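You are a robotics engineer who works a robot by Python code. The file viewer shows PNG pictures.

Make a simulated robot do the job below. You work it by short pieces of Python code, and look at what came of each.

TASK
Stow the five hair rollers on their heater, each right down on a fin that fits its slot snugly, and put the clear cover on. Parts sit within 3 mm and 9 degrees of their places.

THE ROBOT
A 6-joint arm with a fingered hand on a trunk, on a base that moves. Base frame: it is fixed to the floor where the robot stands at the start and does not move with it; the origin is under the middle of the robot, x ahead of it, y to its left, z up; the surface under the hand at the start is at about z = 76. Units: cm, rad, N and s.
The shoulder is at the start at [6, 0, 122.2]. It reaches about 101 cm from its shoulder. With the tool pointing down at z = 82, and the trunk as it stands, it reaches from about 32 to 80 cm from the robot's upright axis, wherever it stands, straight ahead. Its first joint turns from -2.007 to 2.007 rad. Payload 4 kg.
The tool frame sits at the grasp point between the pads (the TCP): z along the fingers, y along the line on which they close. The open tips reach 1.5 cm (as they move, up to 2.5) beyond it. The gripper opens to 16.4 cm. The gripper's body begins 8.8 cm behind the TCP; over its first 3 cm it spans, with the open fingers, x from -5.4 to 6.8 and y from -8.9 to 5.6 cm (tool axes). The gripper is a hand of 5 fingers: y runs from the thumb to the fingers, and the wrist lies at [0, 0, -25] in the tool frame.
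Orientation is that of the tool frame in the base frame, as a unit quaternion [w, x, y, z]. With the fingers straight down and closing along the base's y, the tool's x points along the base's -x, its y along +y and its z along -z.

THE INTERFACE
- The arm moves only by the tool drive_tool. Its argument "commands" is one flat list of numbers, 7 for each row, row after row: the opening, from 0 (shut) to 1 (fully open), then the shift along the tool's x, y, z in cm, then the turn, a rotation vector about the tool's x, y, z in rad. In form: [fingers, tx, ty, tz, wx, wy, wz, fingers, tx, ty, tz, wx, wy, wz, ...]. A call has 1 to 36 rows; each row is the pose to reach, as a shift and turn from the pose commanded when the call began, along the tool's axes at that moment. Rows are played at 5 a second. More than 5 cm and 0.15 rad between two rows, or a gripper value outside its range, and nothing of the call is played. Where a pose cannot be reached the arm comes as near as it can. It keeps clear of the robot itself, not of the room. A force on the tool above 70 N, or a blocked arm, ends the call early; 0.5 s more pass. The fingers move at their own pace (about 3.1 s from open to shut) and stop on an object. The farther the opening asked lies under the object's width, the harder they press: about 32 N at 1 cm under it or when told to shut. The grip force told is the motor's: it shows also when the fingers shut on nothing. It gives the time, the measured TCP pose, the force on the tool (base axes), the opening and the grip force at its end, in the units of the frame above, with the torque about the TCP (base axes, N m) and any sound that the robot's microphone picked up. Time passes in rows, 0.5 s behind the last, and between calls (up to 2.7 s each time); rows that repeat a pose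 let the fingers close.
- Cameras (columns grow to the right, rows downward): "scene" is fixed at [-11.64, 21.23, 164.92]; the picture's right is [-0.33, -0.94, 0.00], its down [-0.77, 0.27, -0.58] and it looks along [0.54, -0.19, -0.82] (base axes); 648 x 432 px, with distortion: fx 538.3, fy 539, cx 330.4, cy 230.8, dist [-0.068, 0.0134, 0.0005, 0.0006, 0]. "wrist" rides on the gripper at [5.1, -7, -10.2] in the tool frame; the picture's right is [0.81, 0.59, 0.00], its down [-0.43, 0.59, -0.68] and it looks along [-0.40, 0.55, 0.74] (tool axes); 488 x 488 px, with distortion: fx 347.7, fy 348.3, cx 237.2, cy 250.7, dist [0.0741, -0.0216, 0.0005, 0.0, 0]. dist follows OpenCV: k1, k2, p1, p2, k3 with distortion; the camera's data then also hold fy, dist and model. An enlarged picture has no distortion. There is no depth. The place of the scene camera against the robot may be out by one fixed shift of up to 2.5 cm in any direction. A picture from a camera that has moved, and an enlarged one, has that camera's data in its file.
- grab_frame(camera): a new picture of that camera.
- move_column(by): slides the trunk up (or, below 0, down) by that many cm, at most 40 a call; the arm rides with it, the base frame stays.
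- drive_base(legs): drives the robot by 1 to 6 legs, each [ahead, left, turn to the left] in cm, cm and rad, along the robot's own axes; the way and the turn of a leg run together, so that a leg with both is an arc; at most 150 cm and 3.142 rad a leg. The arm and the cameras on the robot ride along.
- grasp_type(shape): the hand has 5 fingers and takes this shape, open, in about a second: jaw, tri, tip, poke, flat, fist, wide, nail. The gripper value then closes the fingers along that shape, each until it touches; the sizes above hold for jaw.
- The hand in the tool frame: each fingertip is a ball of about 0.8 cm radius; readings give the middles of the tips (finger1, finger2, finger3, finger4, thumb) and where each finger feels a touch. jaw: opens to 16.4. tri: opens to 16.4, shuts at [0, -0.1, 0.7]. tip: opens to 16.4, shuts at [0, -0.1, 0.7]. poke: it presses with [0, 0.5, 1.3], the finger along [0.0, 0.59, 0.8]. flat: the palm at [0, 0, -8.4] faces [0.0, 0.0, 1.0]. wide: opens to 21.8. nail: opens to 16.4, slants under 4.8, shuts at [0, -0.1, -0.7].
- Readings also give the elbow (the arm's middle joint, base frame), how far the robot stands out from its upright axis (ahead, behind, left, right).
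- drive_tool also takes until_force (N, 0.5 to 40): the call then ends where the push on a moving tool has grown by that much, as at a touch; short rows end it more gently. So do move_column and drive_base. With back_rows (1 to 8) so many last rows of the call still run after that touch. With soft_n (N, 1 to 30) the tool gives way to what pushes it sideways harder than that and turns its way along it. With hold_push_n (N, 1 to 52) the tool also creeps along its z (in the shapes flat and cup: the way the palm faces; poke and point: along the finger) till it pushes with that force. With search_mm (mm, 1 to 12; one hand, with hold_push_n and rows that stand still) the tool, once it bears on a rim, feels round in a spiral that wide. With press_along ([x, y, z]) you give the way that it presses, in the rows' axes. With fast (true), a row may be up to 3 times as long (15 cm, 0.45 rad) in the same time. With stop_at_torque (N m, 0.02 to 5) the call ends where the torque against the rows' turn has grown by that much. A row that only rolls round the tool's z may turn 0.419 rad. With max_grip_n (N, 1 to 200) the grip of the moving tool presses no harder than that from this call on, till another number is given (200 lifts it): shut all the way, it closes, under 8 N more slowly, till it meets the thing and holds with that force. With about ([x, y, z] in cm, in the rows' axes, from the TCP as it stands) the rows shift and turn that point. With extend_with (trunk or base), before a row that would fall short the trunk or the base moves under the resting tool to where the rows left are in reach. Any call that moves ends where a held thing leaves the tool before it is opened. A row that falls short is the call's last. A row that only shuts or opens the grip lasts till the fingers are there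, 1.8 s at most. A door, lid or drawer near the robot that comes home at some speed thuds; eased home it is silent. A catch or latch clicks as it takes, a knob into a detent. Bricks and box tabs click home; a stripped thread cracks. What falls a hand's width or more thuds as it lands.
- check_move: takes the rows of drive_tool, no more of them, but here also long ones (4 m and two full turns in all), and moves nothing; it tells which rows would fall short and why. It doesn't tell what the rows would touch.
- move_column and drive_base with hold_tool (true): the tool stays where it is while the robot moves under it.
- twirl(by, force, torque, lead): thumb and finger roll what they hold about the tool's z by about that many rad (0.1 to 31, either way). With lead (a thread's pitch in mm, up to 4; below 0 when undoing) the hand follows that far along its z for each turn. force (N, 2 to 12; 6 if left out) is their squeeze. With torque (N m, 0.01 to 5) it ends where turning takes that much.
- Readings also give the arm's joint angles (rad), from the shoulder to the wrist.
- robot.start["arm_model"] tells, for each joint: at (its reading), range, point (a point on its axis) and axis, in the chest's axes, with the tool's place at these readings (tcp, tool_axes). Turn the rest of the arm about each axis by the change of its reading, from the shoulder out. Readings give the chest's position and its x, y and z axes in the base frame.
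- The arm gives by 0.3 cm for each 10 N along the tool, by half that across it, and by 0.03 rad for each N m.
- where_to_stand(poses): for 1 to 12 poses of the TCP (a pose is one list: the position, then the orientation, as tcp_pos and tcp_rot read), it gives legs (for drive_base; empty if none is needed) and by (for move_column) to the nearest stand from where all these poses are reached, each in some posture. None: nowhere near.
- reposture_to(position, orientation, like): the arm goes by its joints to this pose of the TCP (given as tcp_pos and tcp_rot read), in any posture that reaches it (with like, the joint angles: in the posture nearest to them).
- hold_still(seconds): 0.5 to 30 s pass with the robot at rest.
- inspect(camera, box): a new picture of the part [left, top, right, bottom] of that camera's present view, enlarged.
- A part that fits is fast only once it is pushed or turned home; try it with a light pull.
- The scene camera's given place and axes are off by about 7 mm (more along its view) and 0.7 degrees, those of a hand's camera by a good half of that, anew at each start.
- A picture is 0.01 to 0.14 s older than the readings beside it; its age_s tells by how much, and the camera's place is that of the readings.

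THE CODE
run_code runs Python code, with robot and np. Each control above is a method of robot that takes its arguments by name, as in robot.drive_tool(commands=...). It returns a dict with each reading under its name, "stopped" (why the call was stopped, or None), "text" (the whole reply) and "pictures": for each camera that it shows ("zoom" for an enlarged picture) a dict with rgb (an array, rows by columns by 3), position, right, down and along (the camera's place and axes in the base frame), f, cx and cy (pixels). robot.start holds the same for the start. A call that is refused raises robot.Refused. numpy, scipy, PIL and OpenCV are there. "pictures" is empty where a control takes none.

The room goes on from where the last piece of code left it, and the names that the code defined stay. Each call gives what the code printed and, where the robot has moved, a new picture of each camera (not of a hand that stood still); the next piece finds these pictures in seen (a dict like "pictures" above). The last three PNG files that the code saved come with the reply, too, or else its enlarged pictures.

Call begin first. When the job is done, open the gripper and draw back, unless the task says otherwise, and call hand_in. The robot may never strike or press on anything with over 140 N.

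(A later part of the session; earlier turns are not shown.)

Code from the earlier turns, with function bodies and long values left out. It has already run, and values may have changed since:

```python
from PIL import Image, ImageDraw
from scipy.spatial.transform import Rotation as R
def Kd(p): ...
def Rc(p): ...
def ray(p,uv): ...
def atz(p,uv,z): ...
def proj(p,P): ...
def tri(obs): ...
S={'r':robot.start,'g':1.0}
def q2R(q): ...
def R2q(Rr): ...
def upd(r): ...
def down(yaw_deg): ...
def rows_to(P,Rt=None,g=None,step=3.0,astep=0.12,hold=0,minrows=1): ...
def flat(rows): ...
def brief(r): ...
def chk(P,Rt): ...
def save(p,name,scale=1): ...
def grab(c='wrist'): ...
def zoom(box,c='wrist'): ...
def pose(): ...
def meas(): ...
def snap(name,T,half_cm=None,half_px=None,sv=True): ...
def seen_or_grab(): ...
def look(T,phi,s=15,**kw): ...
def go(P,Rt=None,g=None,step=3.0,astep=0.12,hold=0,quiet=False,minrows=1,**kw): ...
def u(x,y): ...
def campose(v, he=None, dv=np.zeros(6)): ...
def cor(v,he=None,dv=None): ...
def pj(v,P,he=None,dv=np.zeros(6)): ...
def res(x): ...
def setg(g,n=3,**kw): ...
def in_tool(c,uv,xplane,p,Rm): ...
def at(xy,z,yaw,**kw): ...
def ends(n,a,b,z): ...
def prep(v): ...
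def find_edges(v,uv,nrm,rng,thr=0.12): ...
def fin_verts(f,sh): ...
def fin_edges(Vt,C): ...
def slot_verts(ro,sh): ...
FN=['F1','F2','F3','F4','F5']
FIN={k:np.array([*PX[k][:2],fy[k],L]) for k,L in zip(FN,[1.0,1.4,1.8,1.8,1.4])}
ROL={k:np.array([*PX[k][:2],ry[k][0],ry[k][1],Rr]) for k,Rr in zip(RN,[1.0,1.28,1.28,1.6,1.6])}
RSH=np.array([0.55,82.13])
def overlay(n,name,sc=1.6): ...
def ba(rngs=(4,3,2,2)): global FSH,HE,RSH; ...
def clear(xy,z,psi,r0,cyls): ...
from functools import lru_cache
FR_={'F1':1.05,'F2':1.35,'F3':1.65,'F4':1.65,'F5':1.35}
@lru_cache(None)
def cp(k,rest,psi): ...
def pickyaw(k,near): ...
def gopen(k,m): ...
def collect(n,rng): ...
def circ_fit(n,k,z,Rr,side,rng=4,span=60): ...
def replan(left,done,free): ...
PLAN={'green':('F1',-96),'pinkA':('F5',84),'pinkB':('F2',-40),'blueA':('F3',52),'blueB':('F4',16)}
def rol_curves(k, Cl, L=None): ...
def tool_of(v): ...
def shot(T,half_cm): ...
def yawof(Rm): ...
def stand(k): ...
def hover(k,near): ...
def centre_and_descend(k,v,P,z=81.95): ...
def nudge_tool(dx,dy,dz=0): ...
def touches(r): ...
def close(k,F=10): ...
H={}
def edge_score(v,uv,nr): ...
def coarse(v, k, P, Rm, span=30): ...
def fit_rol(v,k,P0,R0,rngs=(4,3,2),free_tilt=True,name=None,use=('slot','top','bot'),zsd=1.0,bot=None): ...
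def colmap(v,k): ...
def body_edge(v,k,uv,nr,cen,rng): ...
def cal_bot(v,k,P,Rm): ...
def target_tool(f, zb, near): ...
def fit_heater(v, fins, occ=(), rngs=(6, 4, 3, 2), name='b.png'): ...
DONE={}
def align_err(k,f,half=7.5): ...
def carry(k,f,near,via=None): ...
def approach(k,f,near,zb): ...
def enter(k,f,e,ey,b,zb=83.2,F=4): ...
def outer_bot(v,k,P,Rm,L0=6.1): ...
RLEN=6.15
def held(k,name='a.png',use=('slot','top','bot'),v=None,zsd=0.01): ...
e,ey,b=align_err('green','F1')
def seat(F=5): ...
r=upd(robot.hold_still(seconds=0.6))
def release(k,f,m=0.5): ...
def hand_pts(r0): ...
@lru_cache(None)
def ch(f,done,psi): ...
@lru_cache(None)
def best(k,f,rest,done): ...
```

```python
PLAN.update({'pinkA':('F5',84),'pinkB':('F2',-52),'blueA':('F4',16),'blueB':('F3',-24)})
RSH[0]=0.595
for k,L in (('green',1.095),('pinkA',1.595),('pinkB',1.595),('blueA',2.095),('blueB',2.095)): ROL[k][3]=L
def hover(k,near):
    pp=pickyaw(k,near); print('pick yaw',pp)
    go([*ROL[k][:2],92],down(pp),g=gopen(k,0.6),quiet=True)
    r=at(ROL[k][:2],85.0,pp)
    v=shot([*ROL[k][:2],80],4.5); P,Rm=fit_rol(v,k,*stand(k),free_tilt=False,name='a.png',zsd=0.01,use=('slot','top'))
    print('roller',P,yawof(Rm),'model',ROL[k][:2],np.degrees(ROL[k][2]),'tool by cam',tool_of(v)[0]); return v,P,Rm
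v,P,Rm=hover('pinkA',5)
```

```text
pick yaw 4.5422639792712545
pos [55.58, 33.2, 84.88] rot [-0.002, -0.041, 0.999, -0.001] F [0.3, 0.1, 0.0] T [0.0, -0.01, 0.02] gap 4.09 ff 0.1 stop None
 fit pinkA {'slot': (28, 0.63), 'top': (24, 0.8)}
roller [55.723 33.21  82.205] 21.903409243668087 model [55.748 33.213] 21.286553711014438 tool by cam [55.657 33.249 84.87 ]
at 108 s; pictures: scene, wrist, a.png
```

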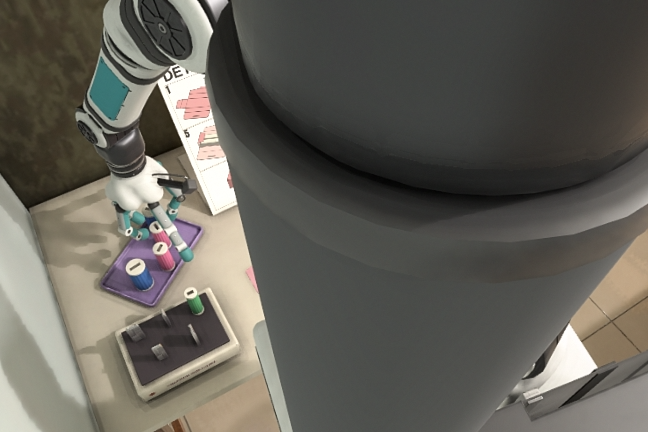

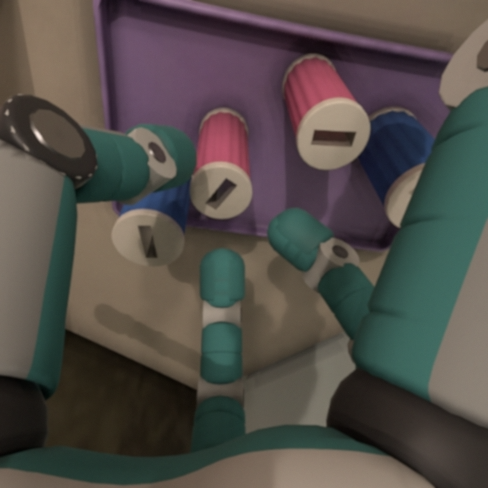

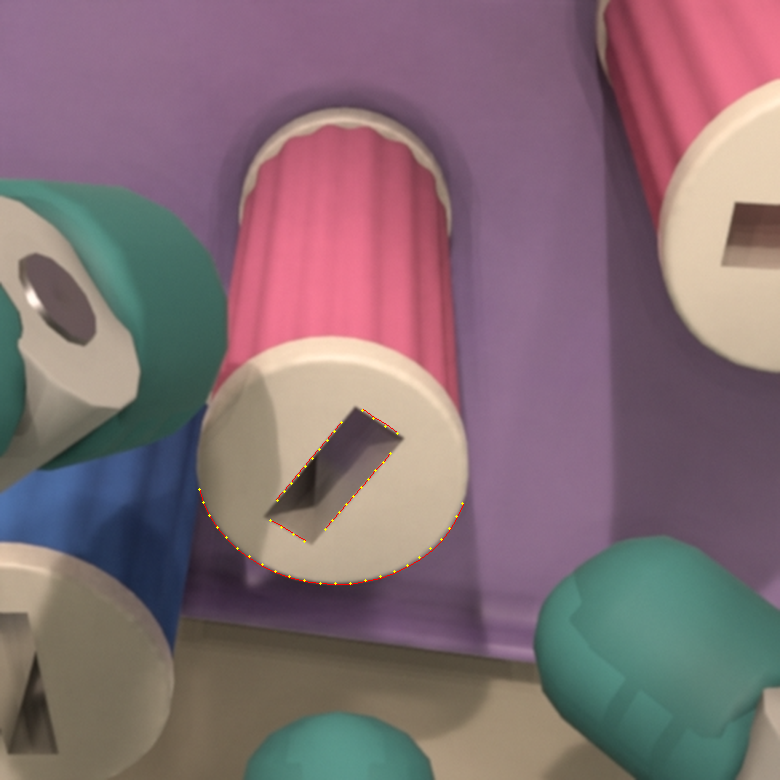

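```python
def pick(k,v,P,z=82.0):
    tp,_=tool_of(v); p,Rc_=pose(); d=P[:2]-tp[:2]; zo=p[2]-(tp[2]+meas()[0][2])/2; print('corr',d,zo)
    go([*(p[:2]+d),p[2]],Rc_,hold=2,quiet=True)
    r=go([*(p[:2]+d),z+zo],Rc_,step=0.8,hold=3,until_force=4)
    if r['stopped']: raise RuntimeError('touched')
    v=shot([*ROL[k][:2],80],4.5); P,Rm=fit_rol(v,k,*stand(k),free_tilt=False,name='c.png',zsd=0.01,use=('slot','top'))
    tp,tR=tool_of(v); t=tR.inv().apply(P-tp); print('roller in tool',t,'yaw',yawof(Rm),'tool',tp)
    if np.hypot(*t[:2])>0.35: raise RuntimeError('off')
    H['bot']=cal_bot(v,k,P,Rm); zs=[tp[2],r['tcp_pos'][2]]; H['pre']=v
    if np.hypot(*t[:2])>0.12: r=nudge_tool(t[0],t[1]); zs.append(r['tcp_pos'][2])
    r=close(k); zs.append(r['tcp_pos'][2]); H['z']=np.mean(zs)-RSH[1]; print('z',zs,H['z'])
    H['pose']=(np.array([0,0,H['z']]),tR.inv()*Rm)
    p,Rm=pose(); go([p[0],p[1],84],Rm,step=0.7,quiet=True); r=go([p[0],p[1],94],Rm,step=2,hold=2); touches(r)
    return held(k)
v=pick('pinkA',v,P)
```

```text
corr [ 0.066 -0.04 ] 0.1252337347897452
pos [55.88, 33.09, 82.06] rot [-0.002, -0.041, 0.999, -0.001] F [0.0, 0.2, -0.3] T [0.0, 0.0, 0.04] gap 4.09 ff 0.1 stop None
 fit pinkA {'slot': (28, 0.59), 'top': (24, 0.63)}
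roller in tool [ 0.005 -0.01  -0.185] yaw 21.89050269342192 tool [55.864 33.23  82.018]
 bottom edge r,L,side [1.26  5.757 0.004] 24
pos [55.88, 33.09, 82.06] rot [-0.002, -0.041, 0.999, -0.001] F [-0.3, -0.3, 1.1] T [0.02, 0.0, 0.01] gap 2.67 ff 10.0 stop None
[[10.05, -3.24, -0.03], [1.12, 1.58, 0.65], [-1.15, 1.6, 0.6], [-10.06, -3.25, -0.05], [-0.03, -1.8, 0.49]]
['mean force: [-0.05, 0.15, 0.0]', 'touch: [-, [0.67, 1.15, 0.62], [-0.93, 1.09, 0.58], -, [-0.07, -1.3, 0.46]]']
z [np.float64(82.01815396385274), 82.06, 82.06] -0.16457587669778206
pos [55.72, 33.01, 93.87] rot [-0.002, -0.041, 0.999, -0.001] F [0.2, -0.6, -0.5] T [0.0, 0.0, -0.02] gap 2.67 ff 9.4 stop None
['mean force: [0.01, 0.21, -0.21]', 'touch: [-, [0.68, 1.13, 0.57], [-0.97, 1.1, 0.68], -, [0.09, -1.24, 0.51]]']
 fit pinkA {'slot': (28, 0.49), 'top': (24, 0.72), 'bot': (24, 1.0)}
 top in tool [-0.093  0.041 -0.167] bottom in tool [-0.041 -0.059  5.982] world yaw 21.8 axis [0.013 0.016 1.   ]
at 117 s; pictures: scene, wrist, c.png, a.png
```

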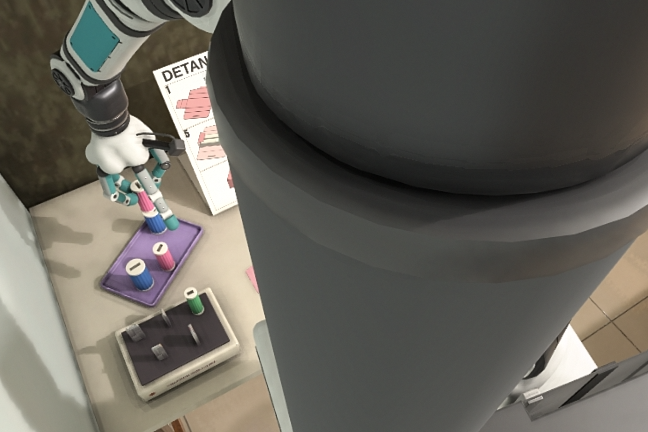

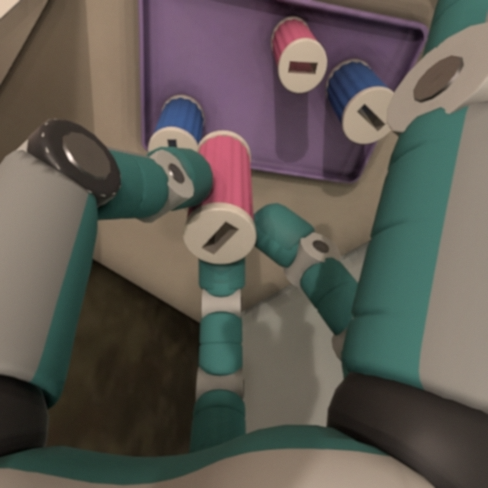

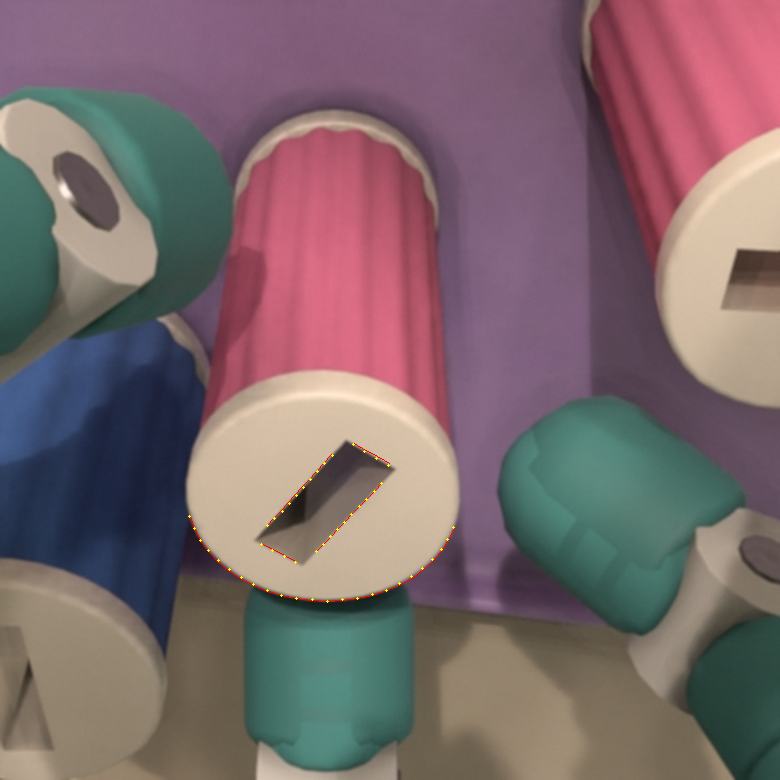

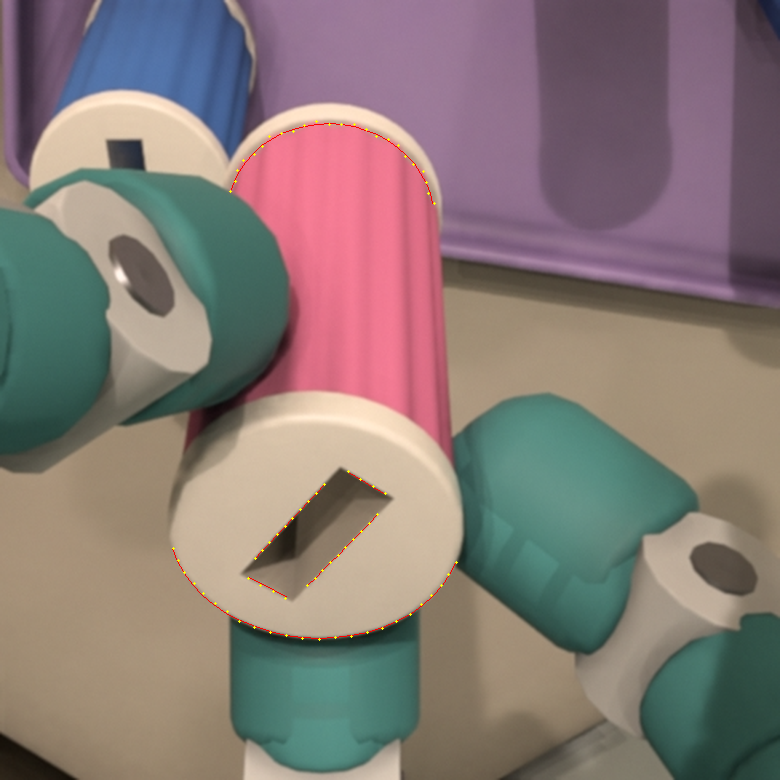

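```python
e,ey,b=carry('pinkA','F5',84)
def refine(k,f,e,ey,b,zb):
    p,Rm=pose(); t,Rl=H['pose']; bl=t+Rl.apply([0,0,-RLEN])
    ax=(Rm*Rl).apply([0,0,1]); R2=R.from_euler('z',ey*0.8,degrees=True)*R.from_rotvec(0.7*np.cross(ax,[0,0,1]))*Rm
    P=p+Rm.apply(bl)-R2.apply(bl)+[e[0],e[1],zb-b[2]]
    r=go(P,R2,step=1.0,hold=3,until_force=3); held(k); return align_err(k,f)
e,ey,b=refine('pinkA','F5',e,ey,b,85.3)
```

```text
pos [30.61, 36.71, 94.19] rot [-0.005, -0.665, 0.747, 0.011] F [0.5, -0.8, -0.7] T [0.0, -0.03, 0.01] gap 2.67 ff 9.7 stop None
['mean force: [-0.28, -0.16, -0.06]', 'touch: [-, [0.65, 1.06, 0.53], [-0.86, 1.11, 0.6], -, [-0.03, -1.39, 0.41]]']
 fit pinkA {'slot': (28, 0.45), 'top': (24, 0.44), 'bot': (24, 1.09)}
 top in tool [-0.111  0.033 -0.172] bottom in tool [-0.01  -0.052  5.977] world yaw 100.4 axis [0.008 0.007 1.   ]
 heater fit n 107 med 0.22 dv [-0.02  -0.011 -0.048 -0.    -0.001  0.001]
 bottom at [30.557 36.704 88.194] to go [0.1   0.001] yaw to go 0.34 axis [0.007 0.007 1.   ]
pos [30.69, 36.52, 91.28] rot [-0.002, -0.668, 0.744, 0.012] F [0.2, 0.3, -1.2] T [0.01, 0.0, 0.02] gap 2.67 ff 9.8 stop None
 fit pinkA {'slot': (28, 0.42), 'top': (24, 0.52), 'bot': (24, 1.07)}
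 top in tool [-0.111  0.033 -0.172] bottom in tool [-0.008 -0.05   5.977] world yaw 101.0 axis [0.007 0.001 1.   ]
 heater fit n 101 med 0.24 dv [-0.104  0.065  0.177  0.    -0.001 -0.   ]
 bottom at [30.65  36.671 85.265] to go [0.008 0.034] yaw to go -0.28 axis [0.006 0.001 1.   ]
at 123 s; pictures: scene, wrist, a.png, b.png
```

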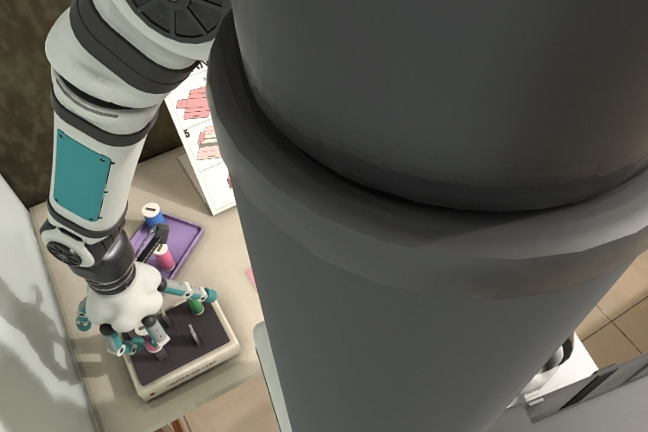

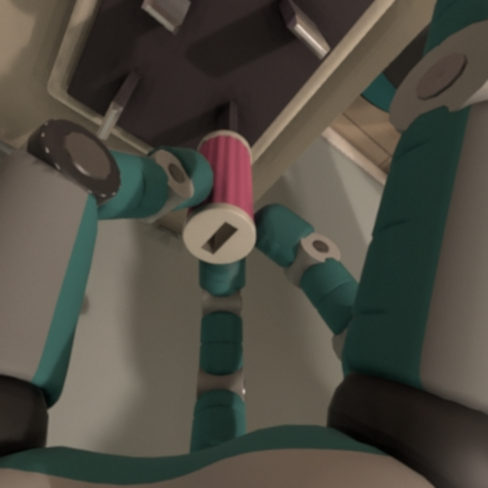

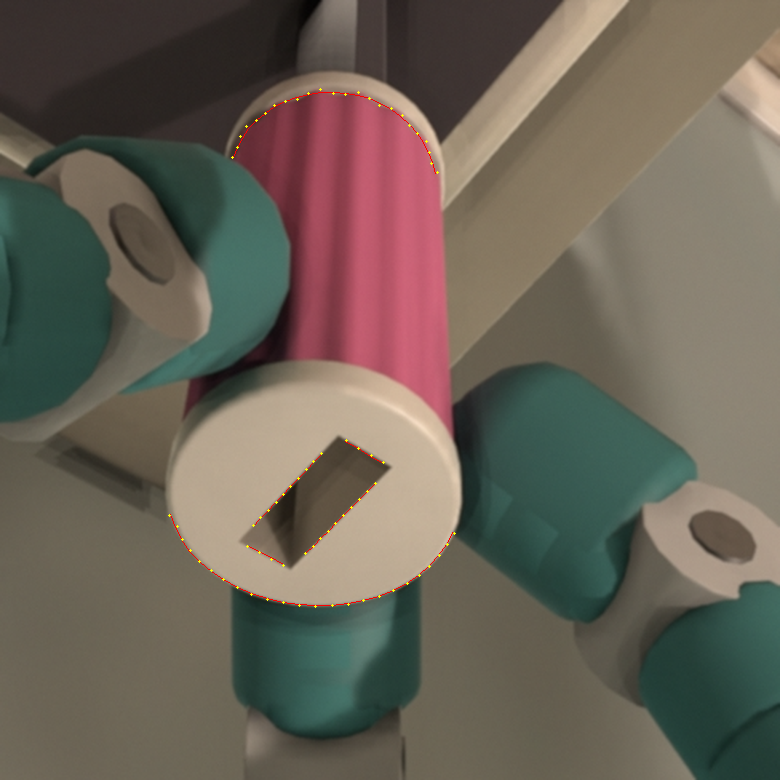

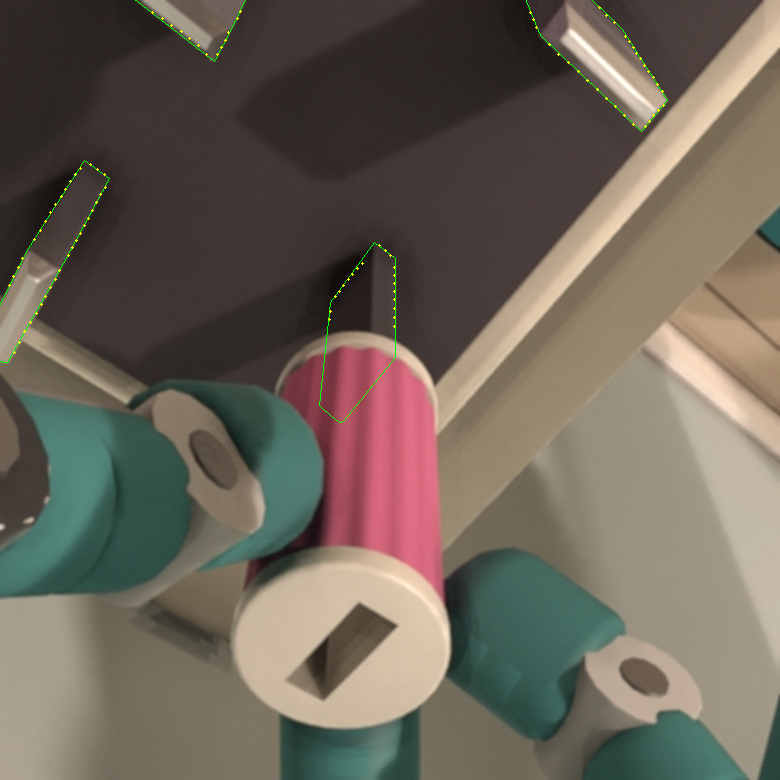

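```python
def insert(k,f,e,ey,b):
    r=enter(k,f,e,ey,b)
    if r['stopped']: held(k); return False
    r=seat(); zb=r['tcp_pos'][2]-H['z']-RLEN; print('foot z',zb); held(k); return zb<80.35
ok=insert('pinkA','F5',e,ey,b); print(ok)
```

```text
pos [30.61, 36.72, 89.18] rot [-0.002, -0.668, 0.744, 0.012] F [1.1, -0.2, -0.5] T [0.0, 0.01, 0.01] gap 2.67 ff 9.5 stop None
['mean force: [-0.33, -0.4, 0.04]', 'touch: [-, [0.7, 1.12, 0.58], [-0.88, 1.14, 0.64], -, [0.03, -1.24, 0.5]]']
bottom z 83.1584448956332
pos [30.75, 36.76, 86.12] rot [-0.002, -0.668, 0.744, 0.012] F [-1.6, 0.3, 0.4] T [0.0, -0.02, -0.01] gap 2.6 ff 10.4 stop stopped in row 15: the force on the tool changed by as much as was asked; the commanded pose now lies on the row's line, as far along as the tool got
['touch: [-, [0.79, 1.12, 0.55], [-0.81, 1.13, 0.69], -, [0.02, -1.26, 0.55]]']
bottom z 80.0984448956332
foot z 80.13457587669778
 fit pinkA {'slot': (28, 0.4), 'top': (24, 0.49), 'bot': (24, 1.05)}
 top in tool [-0.084  0.035 -0.168] bottom in tool [ 0.014 -0.016  5.981] world yaw 101.1 axis [ 0.013 -0.     1.   ]
True
at 131 s; pictures: scene, wrist, a.png
```

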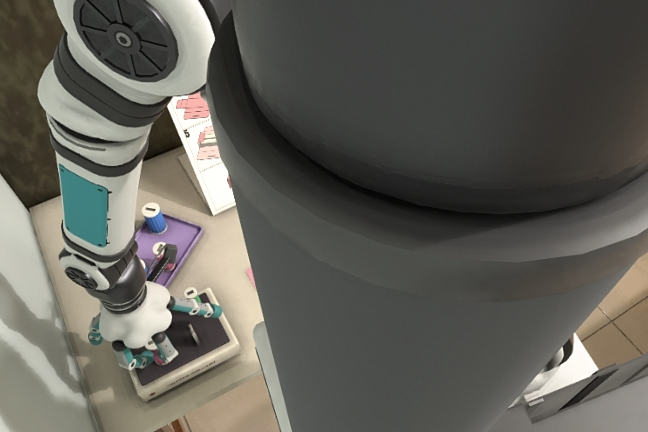

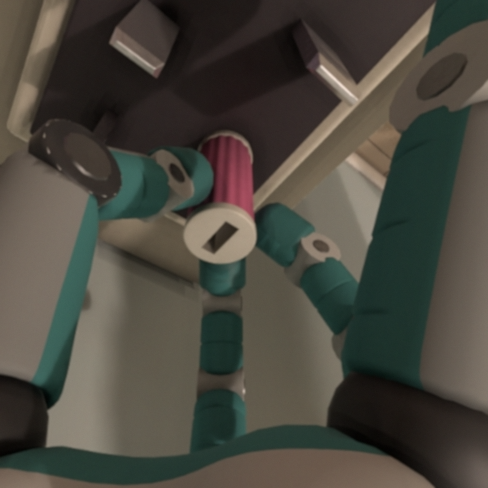

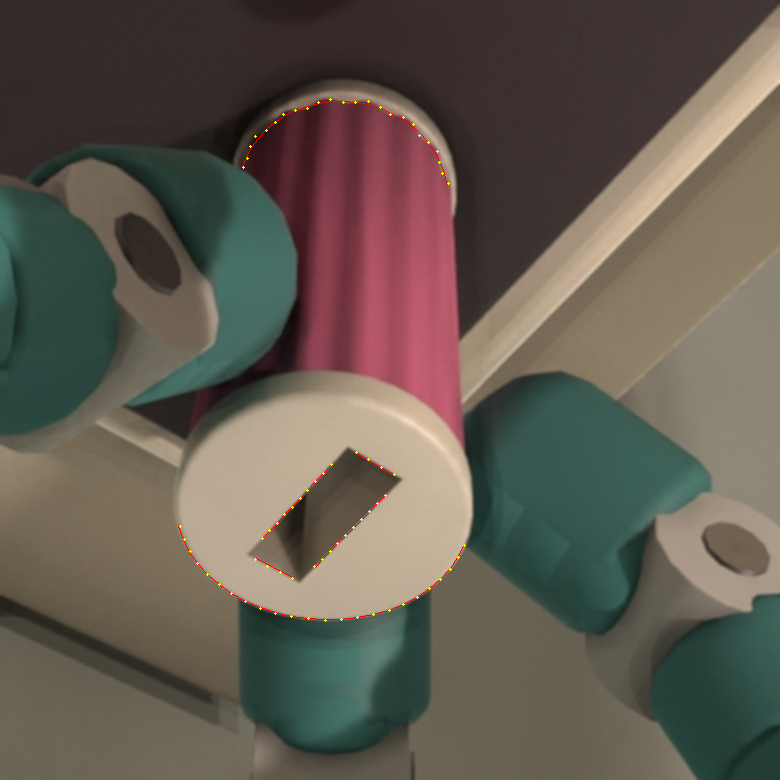

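```python
release('pinkA','F5')
go([40,30,94],down(70),quiet=True); go([47,31,94],down(-20),quiet=True)
v,P,Rm=hover('pinkB',-98)
```

```text
3.9 [[11.2, -3.57, -1.03], [1.58, 2.11, 0.63], [-1.63, 2.13, 0.54], [-11.25, -3.68, -1.01], [-0.07, -2.71, 0.54]]
['mean force: [-0.55, -0.04, 0.35]']
pick yaw -98.26364442637566
pos [50.66, 33.04, 85.1] rot [-0.001, 0.757, 0.653, 0.003] F [0.2, 0.2, 0.5] T [0.02, 0.0, 0.0] gap 4.19 ff 0.0 stop None
 fit pinkB {'slot': (28, 0.37), 'top': (24, 0.83)}
roller [50.651 33.417 82.208] 145.02982675666664 model [50.736 33.372] 144.83129582086747 tool by cam [50.613 33.022 85.147]
at 144 s; pictures: scene, wrist, a.png
```

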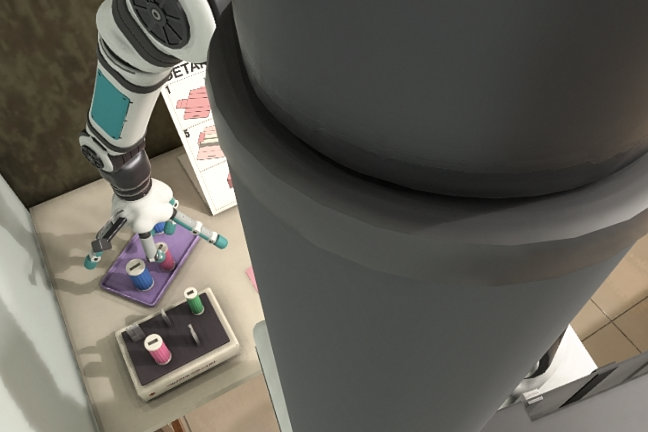

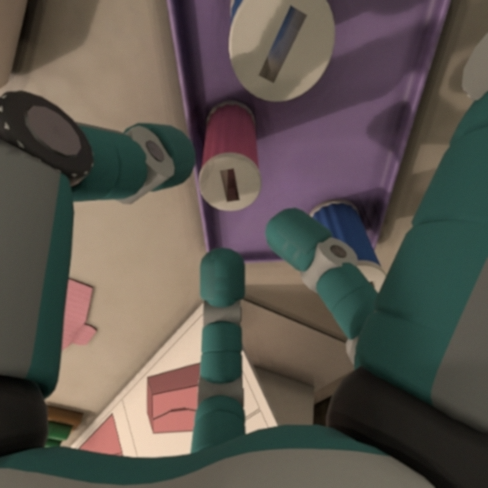

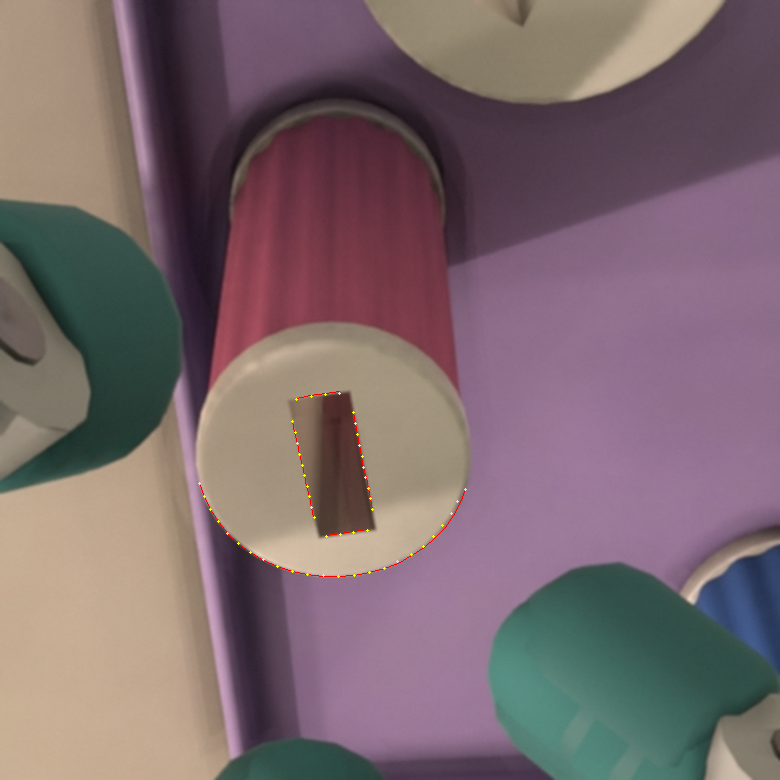

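```python
v=pick('pinkB',v,P)
S['cmd']=None
e,ey,b=carry('pinkB','F2',-52)
e,ey,b=refine('pinkB','F2',e,ey,b,85.3)
```

```text
corr [0.038 0.394] -0.12338236541009451
pos [50.79, 33.65, 81.89] rot [-0.001, 0.757, 0.653, 0.003] F [-0.1, -0.1, 0.0] T [-0.04, 0.01, 0.0] gap 4.19 ff 0.0 stop None
 fit pinkB {'slot': (28, 0.83), 'top': (23, 0.89)}
roller in tool [-0.043 -0.174 -0.338] yaw 145.12099810702256 tool [50.819 33.539 81.866]
 bottom edge r,L,side [1.276 5.679 0.   ] 24
pos [50.55, 33.57, 81.87] rot [-0.001, 0.757, 0.653, 0.003] F [-0.7, 0.2, 0.6] T [-0.03, -0.02, -0.02] gap 2.77 ff 9.7 stop None
[[9.92, -3.24, 0.08], [1.1, 1.5, 0.58], [-1.19, 1.49, 0.45], [-9.51, -3.07, 0.27], [-0.04, -1.94, 0.52]]
['mean force: [0.05, 0.1, 0.05]', 'touch: [-, [0.79, 1.04, 0.49], [-0.84, 1.12, 0.51], -, [0.03, -1.29, 0.54]]']
z [np.float64(81.86628854160227), 81.89, 81.88, 81.87] -0.33405506258147
pos [50.77, 33.52, 94.09] rot [-0.001, 0.757, 0.653, 0.003] F [1.0, -0.2, -0.6] T [-0.01, 0.02, 0.02] gap 2.69 ff 9.7 stop None
['mean force: [-0.52, 0.09, -0.08]', 'touch: [-, [0.73, 1.02, 0.48], [-0.82, 1.13, 0.5], -, [-0.02, -1.31, 0.69]]']
 fit pinkB {'slot': (28, 0.27), 'top': (19, 1.0), 'bot': (23, 0.86)}
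 top in tool [-0.093 -0.144 -0.334] bottom in tool [-0.043 -0.091  5.816] world yaw 144.0 axis [-0.012 -0.012  1.   ]
pos [36.03, 35.0, 94.02] rot [0.001, 0.437, 0.9, -0.007] F [-1.0, -1.1, 0.2] T [0.0, -0.03, -0.02] gap 2.67 ff 10.3 stop None
['mean force: [0.59, 0.09, -0.29]', 'touch: [-, [0.81, 0.97, 0.59], [-0.83, 1.15, 0.53], -, [-0.02, -1.35, 0.61]]']
 fit pinkB {'slot': (28, 0.41), 'top': (24, 0.5), 'bot': (23, 0.9)}
 top in tool [-0.042 -0.121 -0.328] bottom in tool [-0.076 -0.126  5.822] world yaw -167.9 axis [0.002 0.019 1.   ]
 heater fit n 104 med 0.23 dv [ 0.048  0.105  0.053  0.002 -0.     0.   ]
 bottom at [36.16  34.707 88.153] to go [0.2   0.016] yaw to go -1.06 axis [0.002 0.017 1.   ]
pos [36.32, 34.96, 91.1] rot [0.0, 0.441, 0.898, -0.005] F [0.6, -0.1, -0.1] T [0.0, -0.01, -0.01] gap 2.67 ff 9.8 stop None
 fit pinkB {'slot': (28, 0.38), 'top': (24, 0.7), 'bot': (23, 0.92)}
 top in tool [-0.08  -0.143 -0.327] bottom in tool [-0.086 -0.121  5.823] world yaw -169.4 axis [0.002 0.008 1.   ]
 heater fit n 97 med 0.24 dv [ 0.107  0.023 -0.101  0.002 -0.     0.   ]
 bottom at [36.466 34.696 85.272] to go [-0.106  0.027] yaw to go 0.51 axis [0.001 0.007 1.   ]
at 159 s; pictures: scene, wrist, c.png, a.png, b.png
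```

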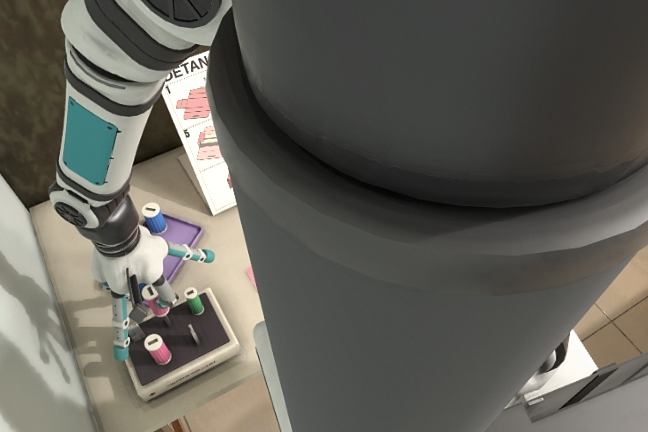

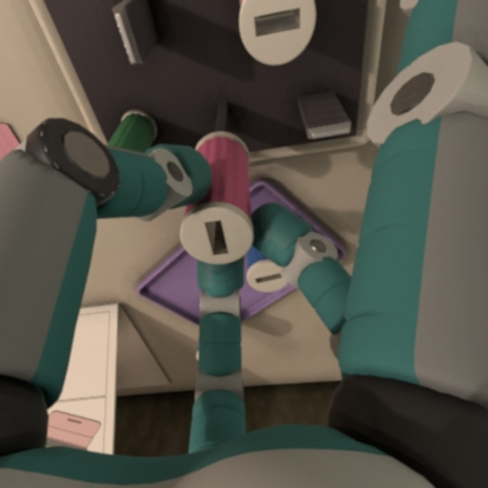

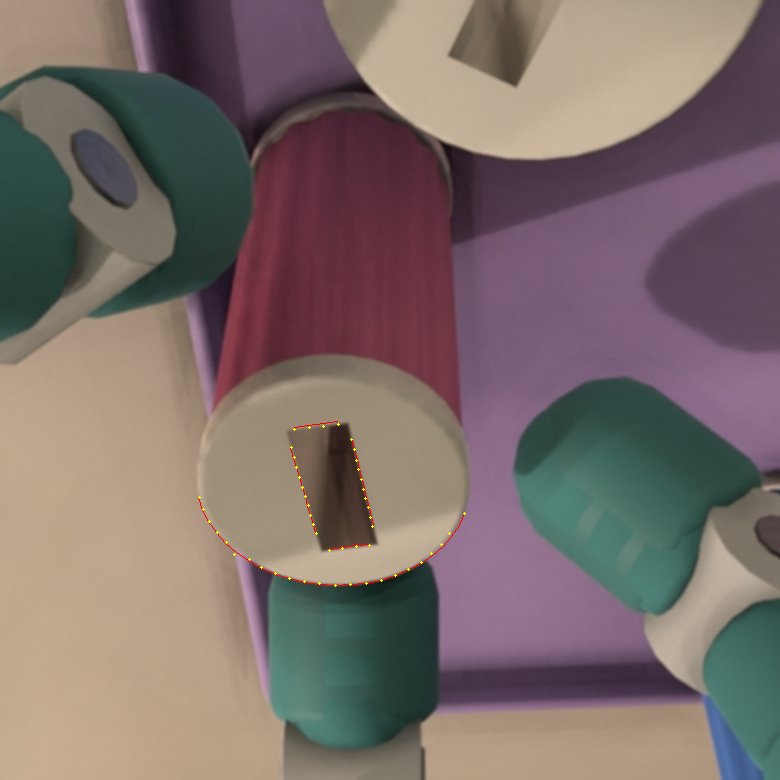

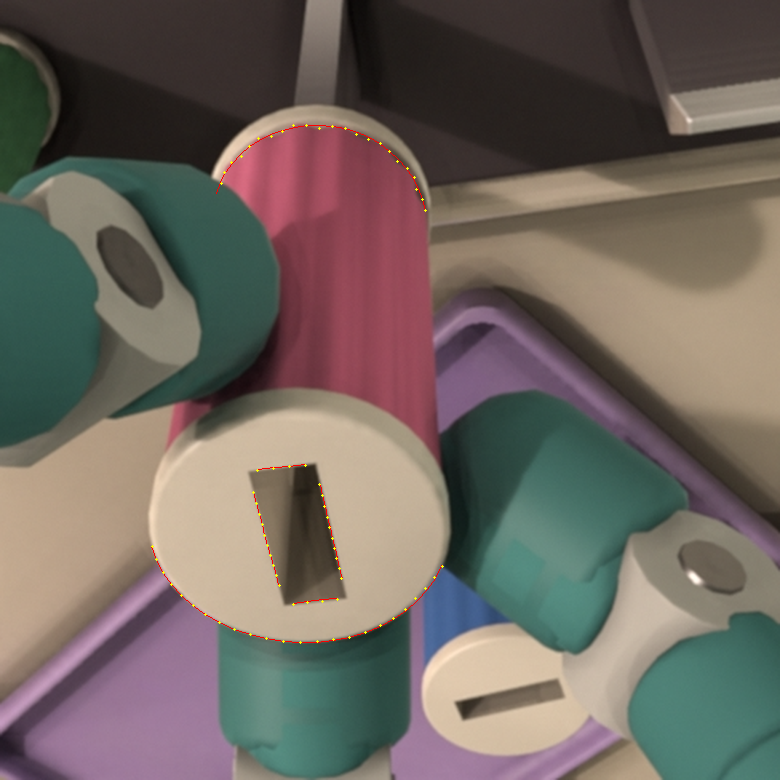

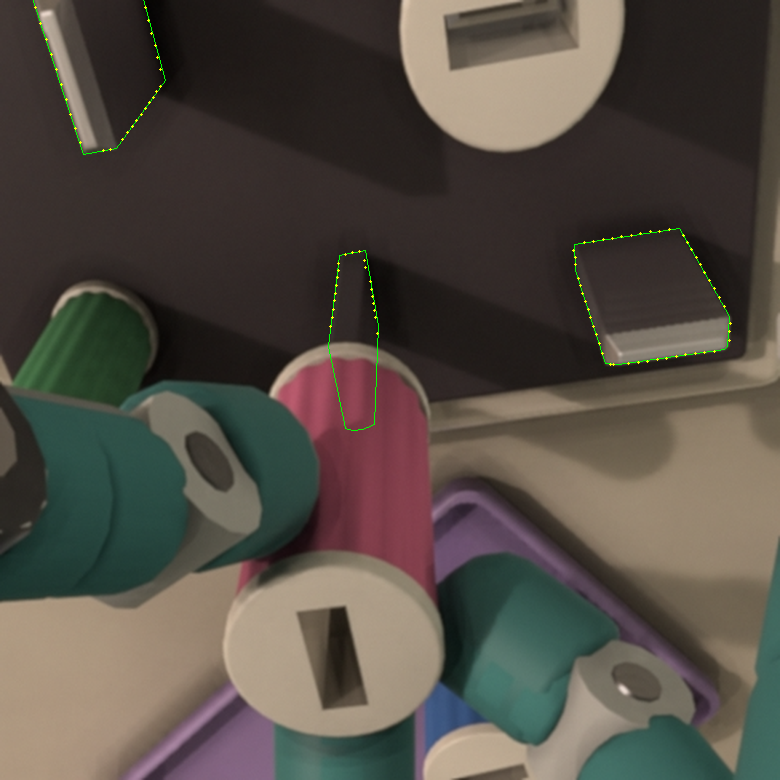

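```python
ok=insert('pinkB','F2',e,ey,b); print(ok)
```

```text
pos [36.24, 34.83, 89.14] rot [0.001, 0.441, 0.898, -0.005] F [0.6, -0.3, 0.0] T [-0.02, -0.01, 0.04] gap 2.66 ff 10.6 stop None
['mean force: [0.11, -0.42, -0.24]', 'touch: [-, [0.67, 0.96, 0.64], [-0.89, 1.09, 0.62], -, [0.0, -1.43, 0.6]]']
bottom z 83.24893068540793
pos [36.29, 34.88, 85.98] rot [0.001, 0.441, 0.898, -0.005] F [0.1, -1.7, 1.5] T [-0.03, -0.01, -0.02] gap 2.71 ff 10.3 stop stopped in row 15: the force on the tool changed by as much as was asked; the commanded pose now lies on the row's line, as far along as the tool got
['touch: [-, [0.83, 0.99, 0.48], [-0.73, 1.04, 0.61], -, [0.0, -1.41, 0.59]]']
bottom z 80.08893068540793
foot z 80.16405506258147
 fit pinkB {'slot': (28, 0.39), 'top': (24, 0.72), 'bot': (23, 1.01)}
 top in tool [-0.115 -0.135 -0.329] bottom in tool [-0.033 -0.122  5.821] world yaw -169.1 axis [ 0.011 -0.004  1.   ]
True
at 167 s; pictures: scene, wrist, a.png
```

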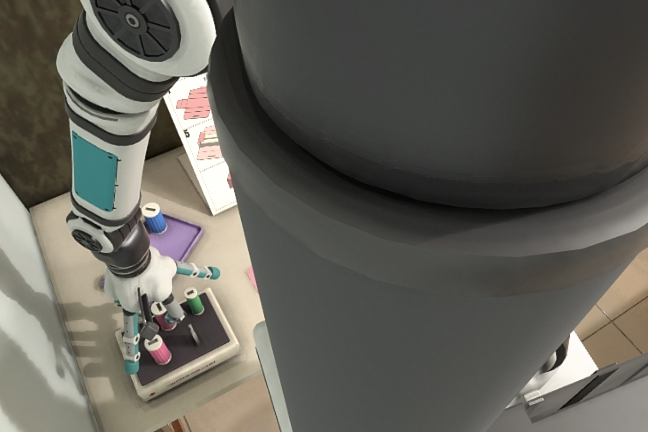

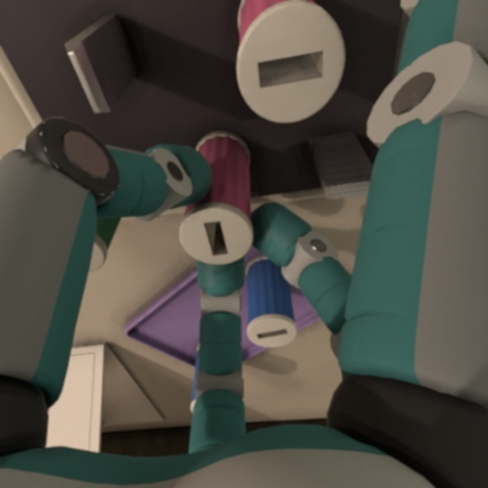

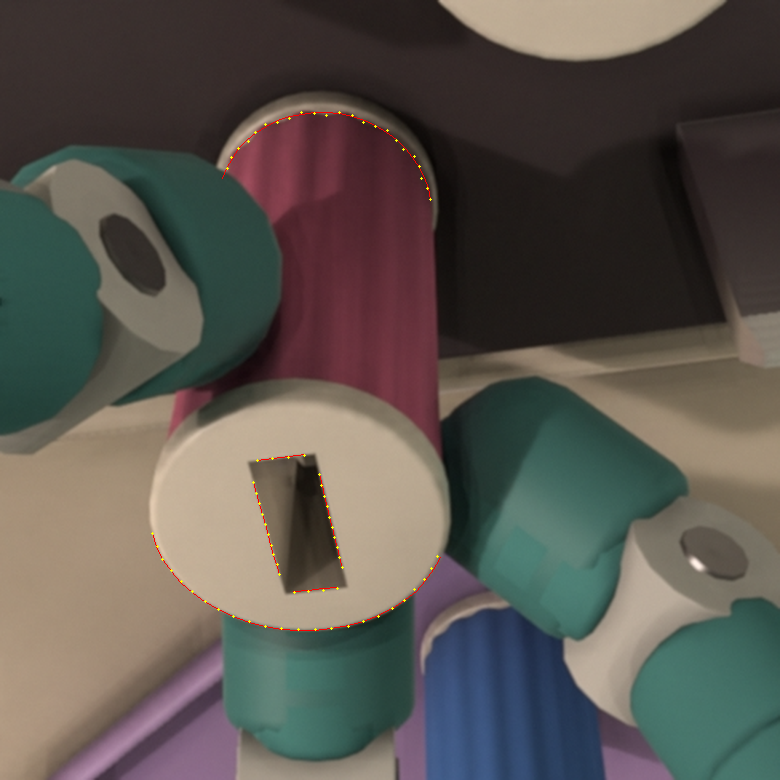

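```python
release('pinkB','F2')
go([48,31,94],down(-80),quiet=True)
v,P,Rm=hover('blueA',-116)
```

```text
3.69 [[11.18, -3.58, -0.96], [1.5, 2.11, 0.67], [-1.55, 2.26, 0.53], [-11.21, -3.57, -0.99], [0.02, -2.68, 0.72]]
['mean force: [-0.16, -0.17, 0.69]']
pick yaw -115.82970738174885
pos [60.26, 33.72, 85.12] rot [0.0, 0.847, 0.531, 0.002] F [-0.4, 0.6, 0.2] T [0.04, 0.01, 0.04] gap 4.54 ff 0.0 stop None
 fit blueA {'slot': (28, 0.6), 'top': (24, 1.0)}
roller [60.079 33.792 82.204] 58.9751720716772 model [60.241 33.67 ] 58.954740523989386 tool by cam [60.139 33.674 85.02 ]
at 176 s; pictures: scene, wrist, a.png
```

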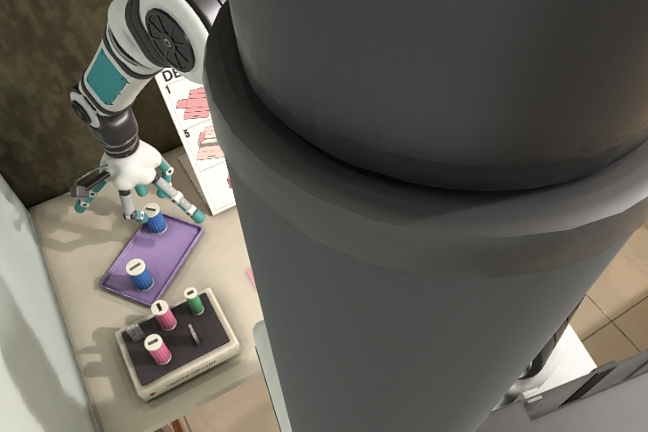

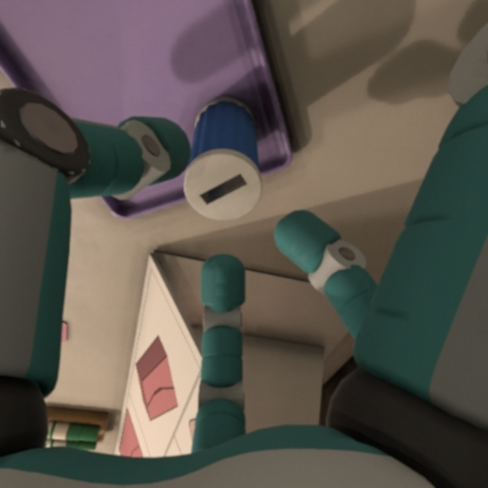

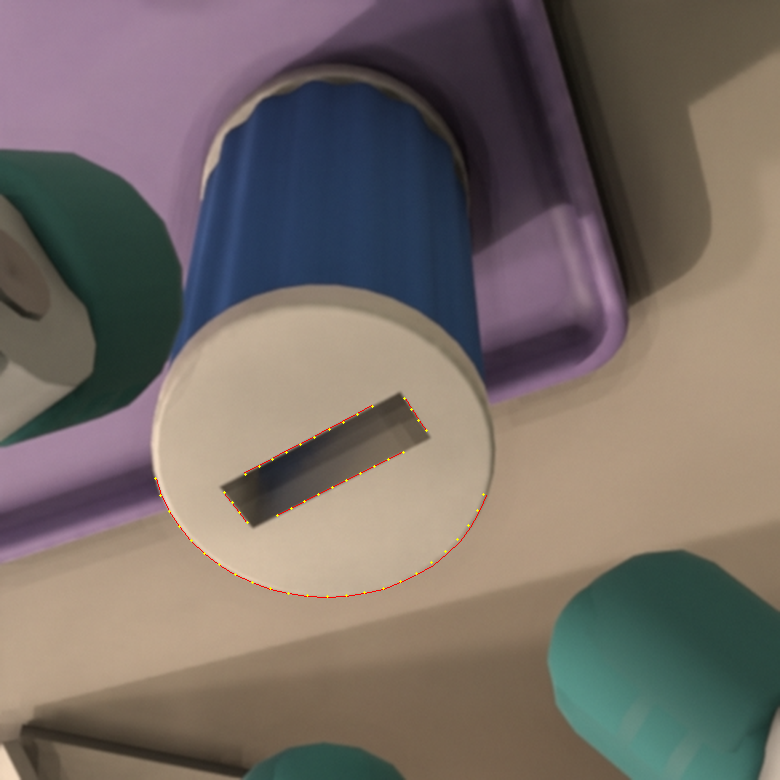

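```python
v=pick('blueA',v,P)
go([46,30,94.5],down(-50),quiet=True)
e,ey,b=carry('blueA','F4',16)
Image.open('b.png').save('d.png')
e,ey,b=refine('blueA','F4',e,ey,b,85.3)
```

```text
corr [-0.06   0.118] -0.07018647091095431
pos [60.03, 33.93, 82.04] rot [-0.001, 0.847, 0.531, 0.002] F [-0.4, 0.0, 0.3] T [-0.01, 0.0, 0.0] gap 4.54 ff 0.0 stop None
 fit blueA {'slot': (28, 0.55), 'top': (24, 0.78)}
roller in tool [-0.008  0.065 -0.203] yaw 59.22552272546626 tool [60.26  33.842 81.999]
 bottom edge r,L,side [ 1.594  5.743 -0.01 ] 24
pos [60.03, 33.92, 82.03] rot [-0.001, 0.847, 0.531, 0.002] F [-0.5, 0.7, -1.0] T [0.02, -0.02, -0.01] gap 3.28 ff 9.6 stop None
[[9.29, -3.0, 0.27], [1.37, 1.95, 0.67], [-1.42, 1.9, 0.55], [-9.24, -2.95, 0.38], [0.01, -2.14, 0.63]]
['mean force: [0.1, 0.21, 0.05]', 'touch: [-, [1.08, 1.4, 0.53], [-1.12, 1.43, 0.64], -, [-0.03, -1.58, 0.67]]']
z [np.float64(81.99905336945025), 82.04, 82.03] -0.1876094081652866
pos [60.17, 33.87, 94.15] rot [-0.001, 0.847, 0.531, 0.002] F [-0.8, 0.1, 0.4] T [0.03, 0.0, 0.01] gap 3.28 ff 10.2 stop None
['mean force: [0.08, -0.16, 0.27]', 'touch: [-, [1.09, 1.45, 0.57], [-1.09, 1.38, 0.53], -, [-0.05, -1.61, 0.68]]']
 fit blueA {'slot': (28, 0.32), 'top': (24, 0.9), 'bot': (22, 1.14)}
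 top in tool [-0.007  0.028 -0.192] bottom in tool [ 0.014 -0.04   5.957] world yaw 58.5 axis [ 0.006 -0.012  1.   ]
pos [31.8, 30.81, 94.32] rot [0.002, -0.145, 0.989, 0.008] F [-0.4, 0.6, -0.2] T [0.02, -0.02, 0.01] gap 3.21 ff 9.7 stop None
['mean force: [0.39, 0.17, -0.67]', 'touch: [-, [1.01, 1.38, 0.55], [-0.98, 1.34, 0.6], -, [0.01, -1.7, 0.65]]']
 fit blueA {'slot': (28, 0.27), 'top': (24, 0.48), 'bot': (23, 1.31)}
 top in tool [ 0.025  0.047 -0.192] bottom in tool [ 0.042 -0.074  5.957] world yaw -168.6 axis [-0.005  0.005  1.   ]
 heater fit n 34 med 0.01 dv [-0.038  0.064  0.005  0.     0.     0.   ]
 bottom at [31.77  30.8   88.158] to go [ 0.021 -0.021] yaw to go -0.59 axis [-0.005  0.004  1.   ]
pos [31.84, 30.7, 91.44] rot [0.004, -0.141, 0.99, 0.01] F [1.0, -0.5, -1.6] T [-0.02, 0.01, -0.01] gap 3.21 ff 10.5 stop None
 fit blueA {'slot': (28, 0.19), 'top': (24, 0.55), 'bot': (23, 1.3)}
 top in tool [ 0.011  0.049 -0.194] bottom in tool [ 0.044 -0.073  5.954] world yaw -169.3 axis [-0.005 -0.001  1.   ]
 heater fit n 20 med 0.02 dv [ 0.081 -0.023  0.    -0.    -0.    -0.   ]
 bottom at [31.869 30.741 85.407] to go [-0.077  0.038] yaw to go 0.07 axis [-0.005 -0.001  1.   ]
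at 193 s; pictures: scene, wrist, d.png, a.png, b.png
```

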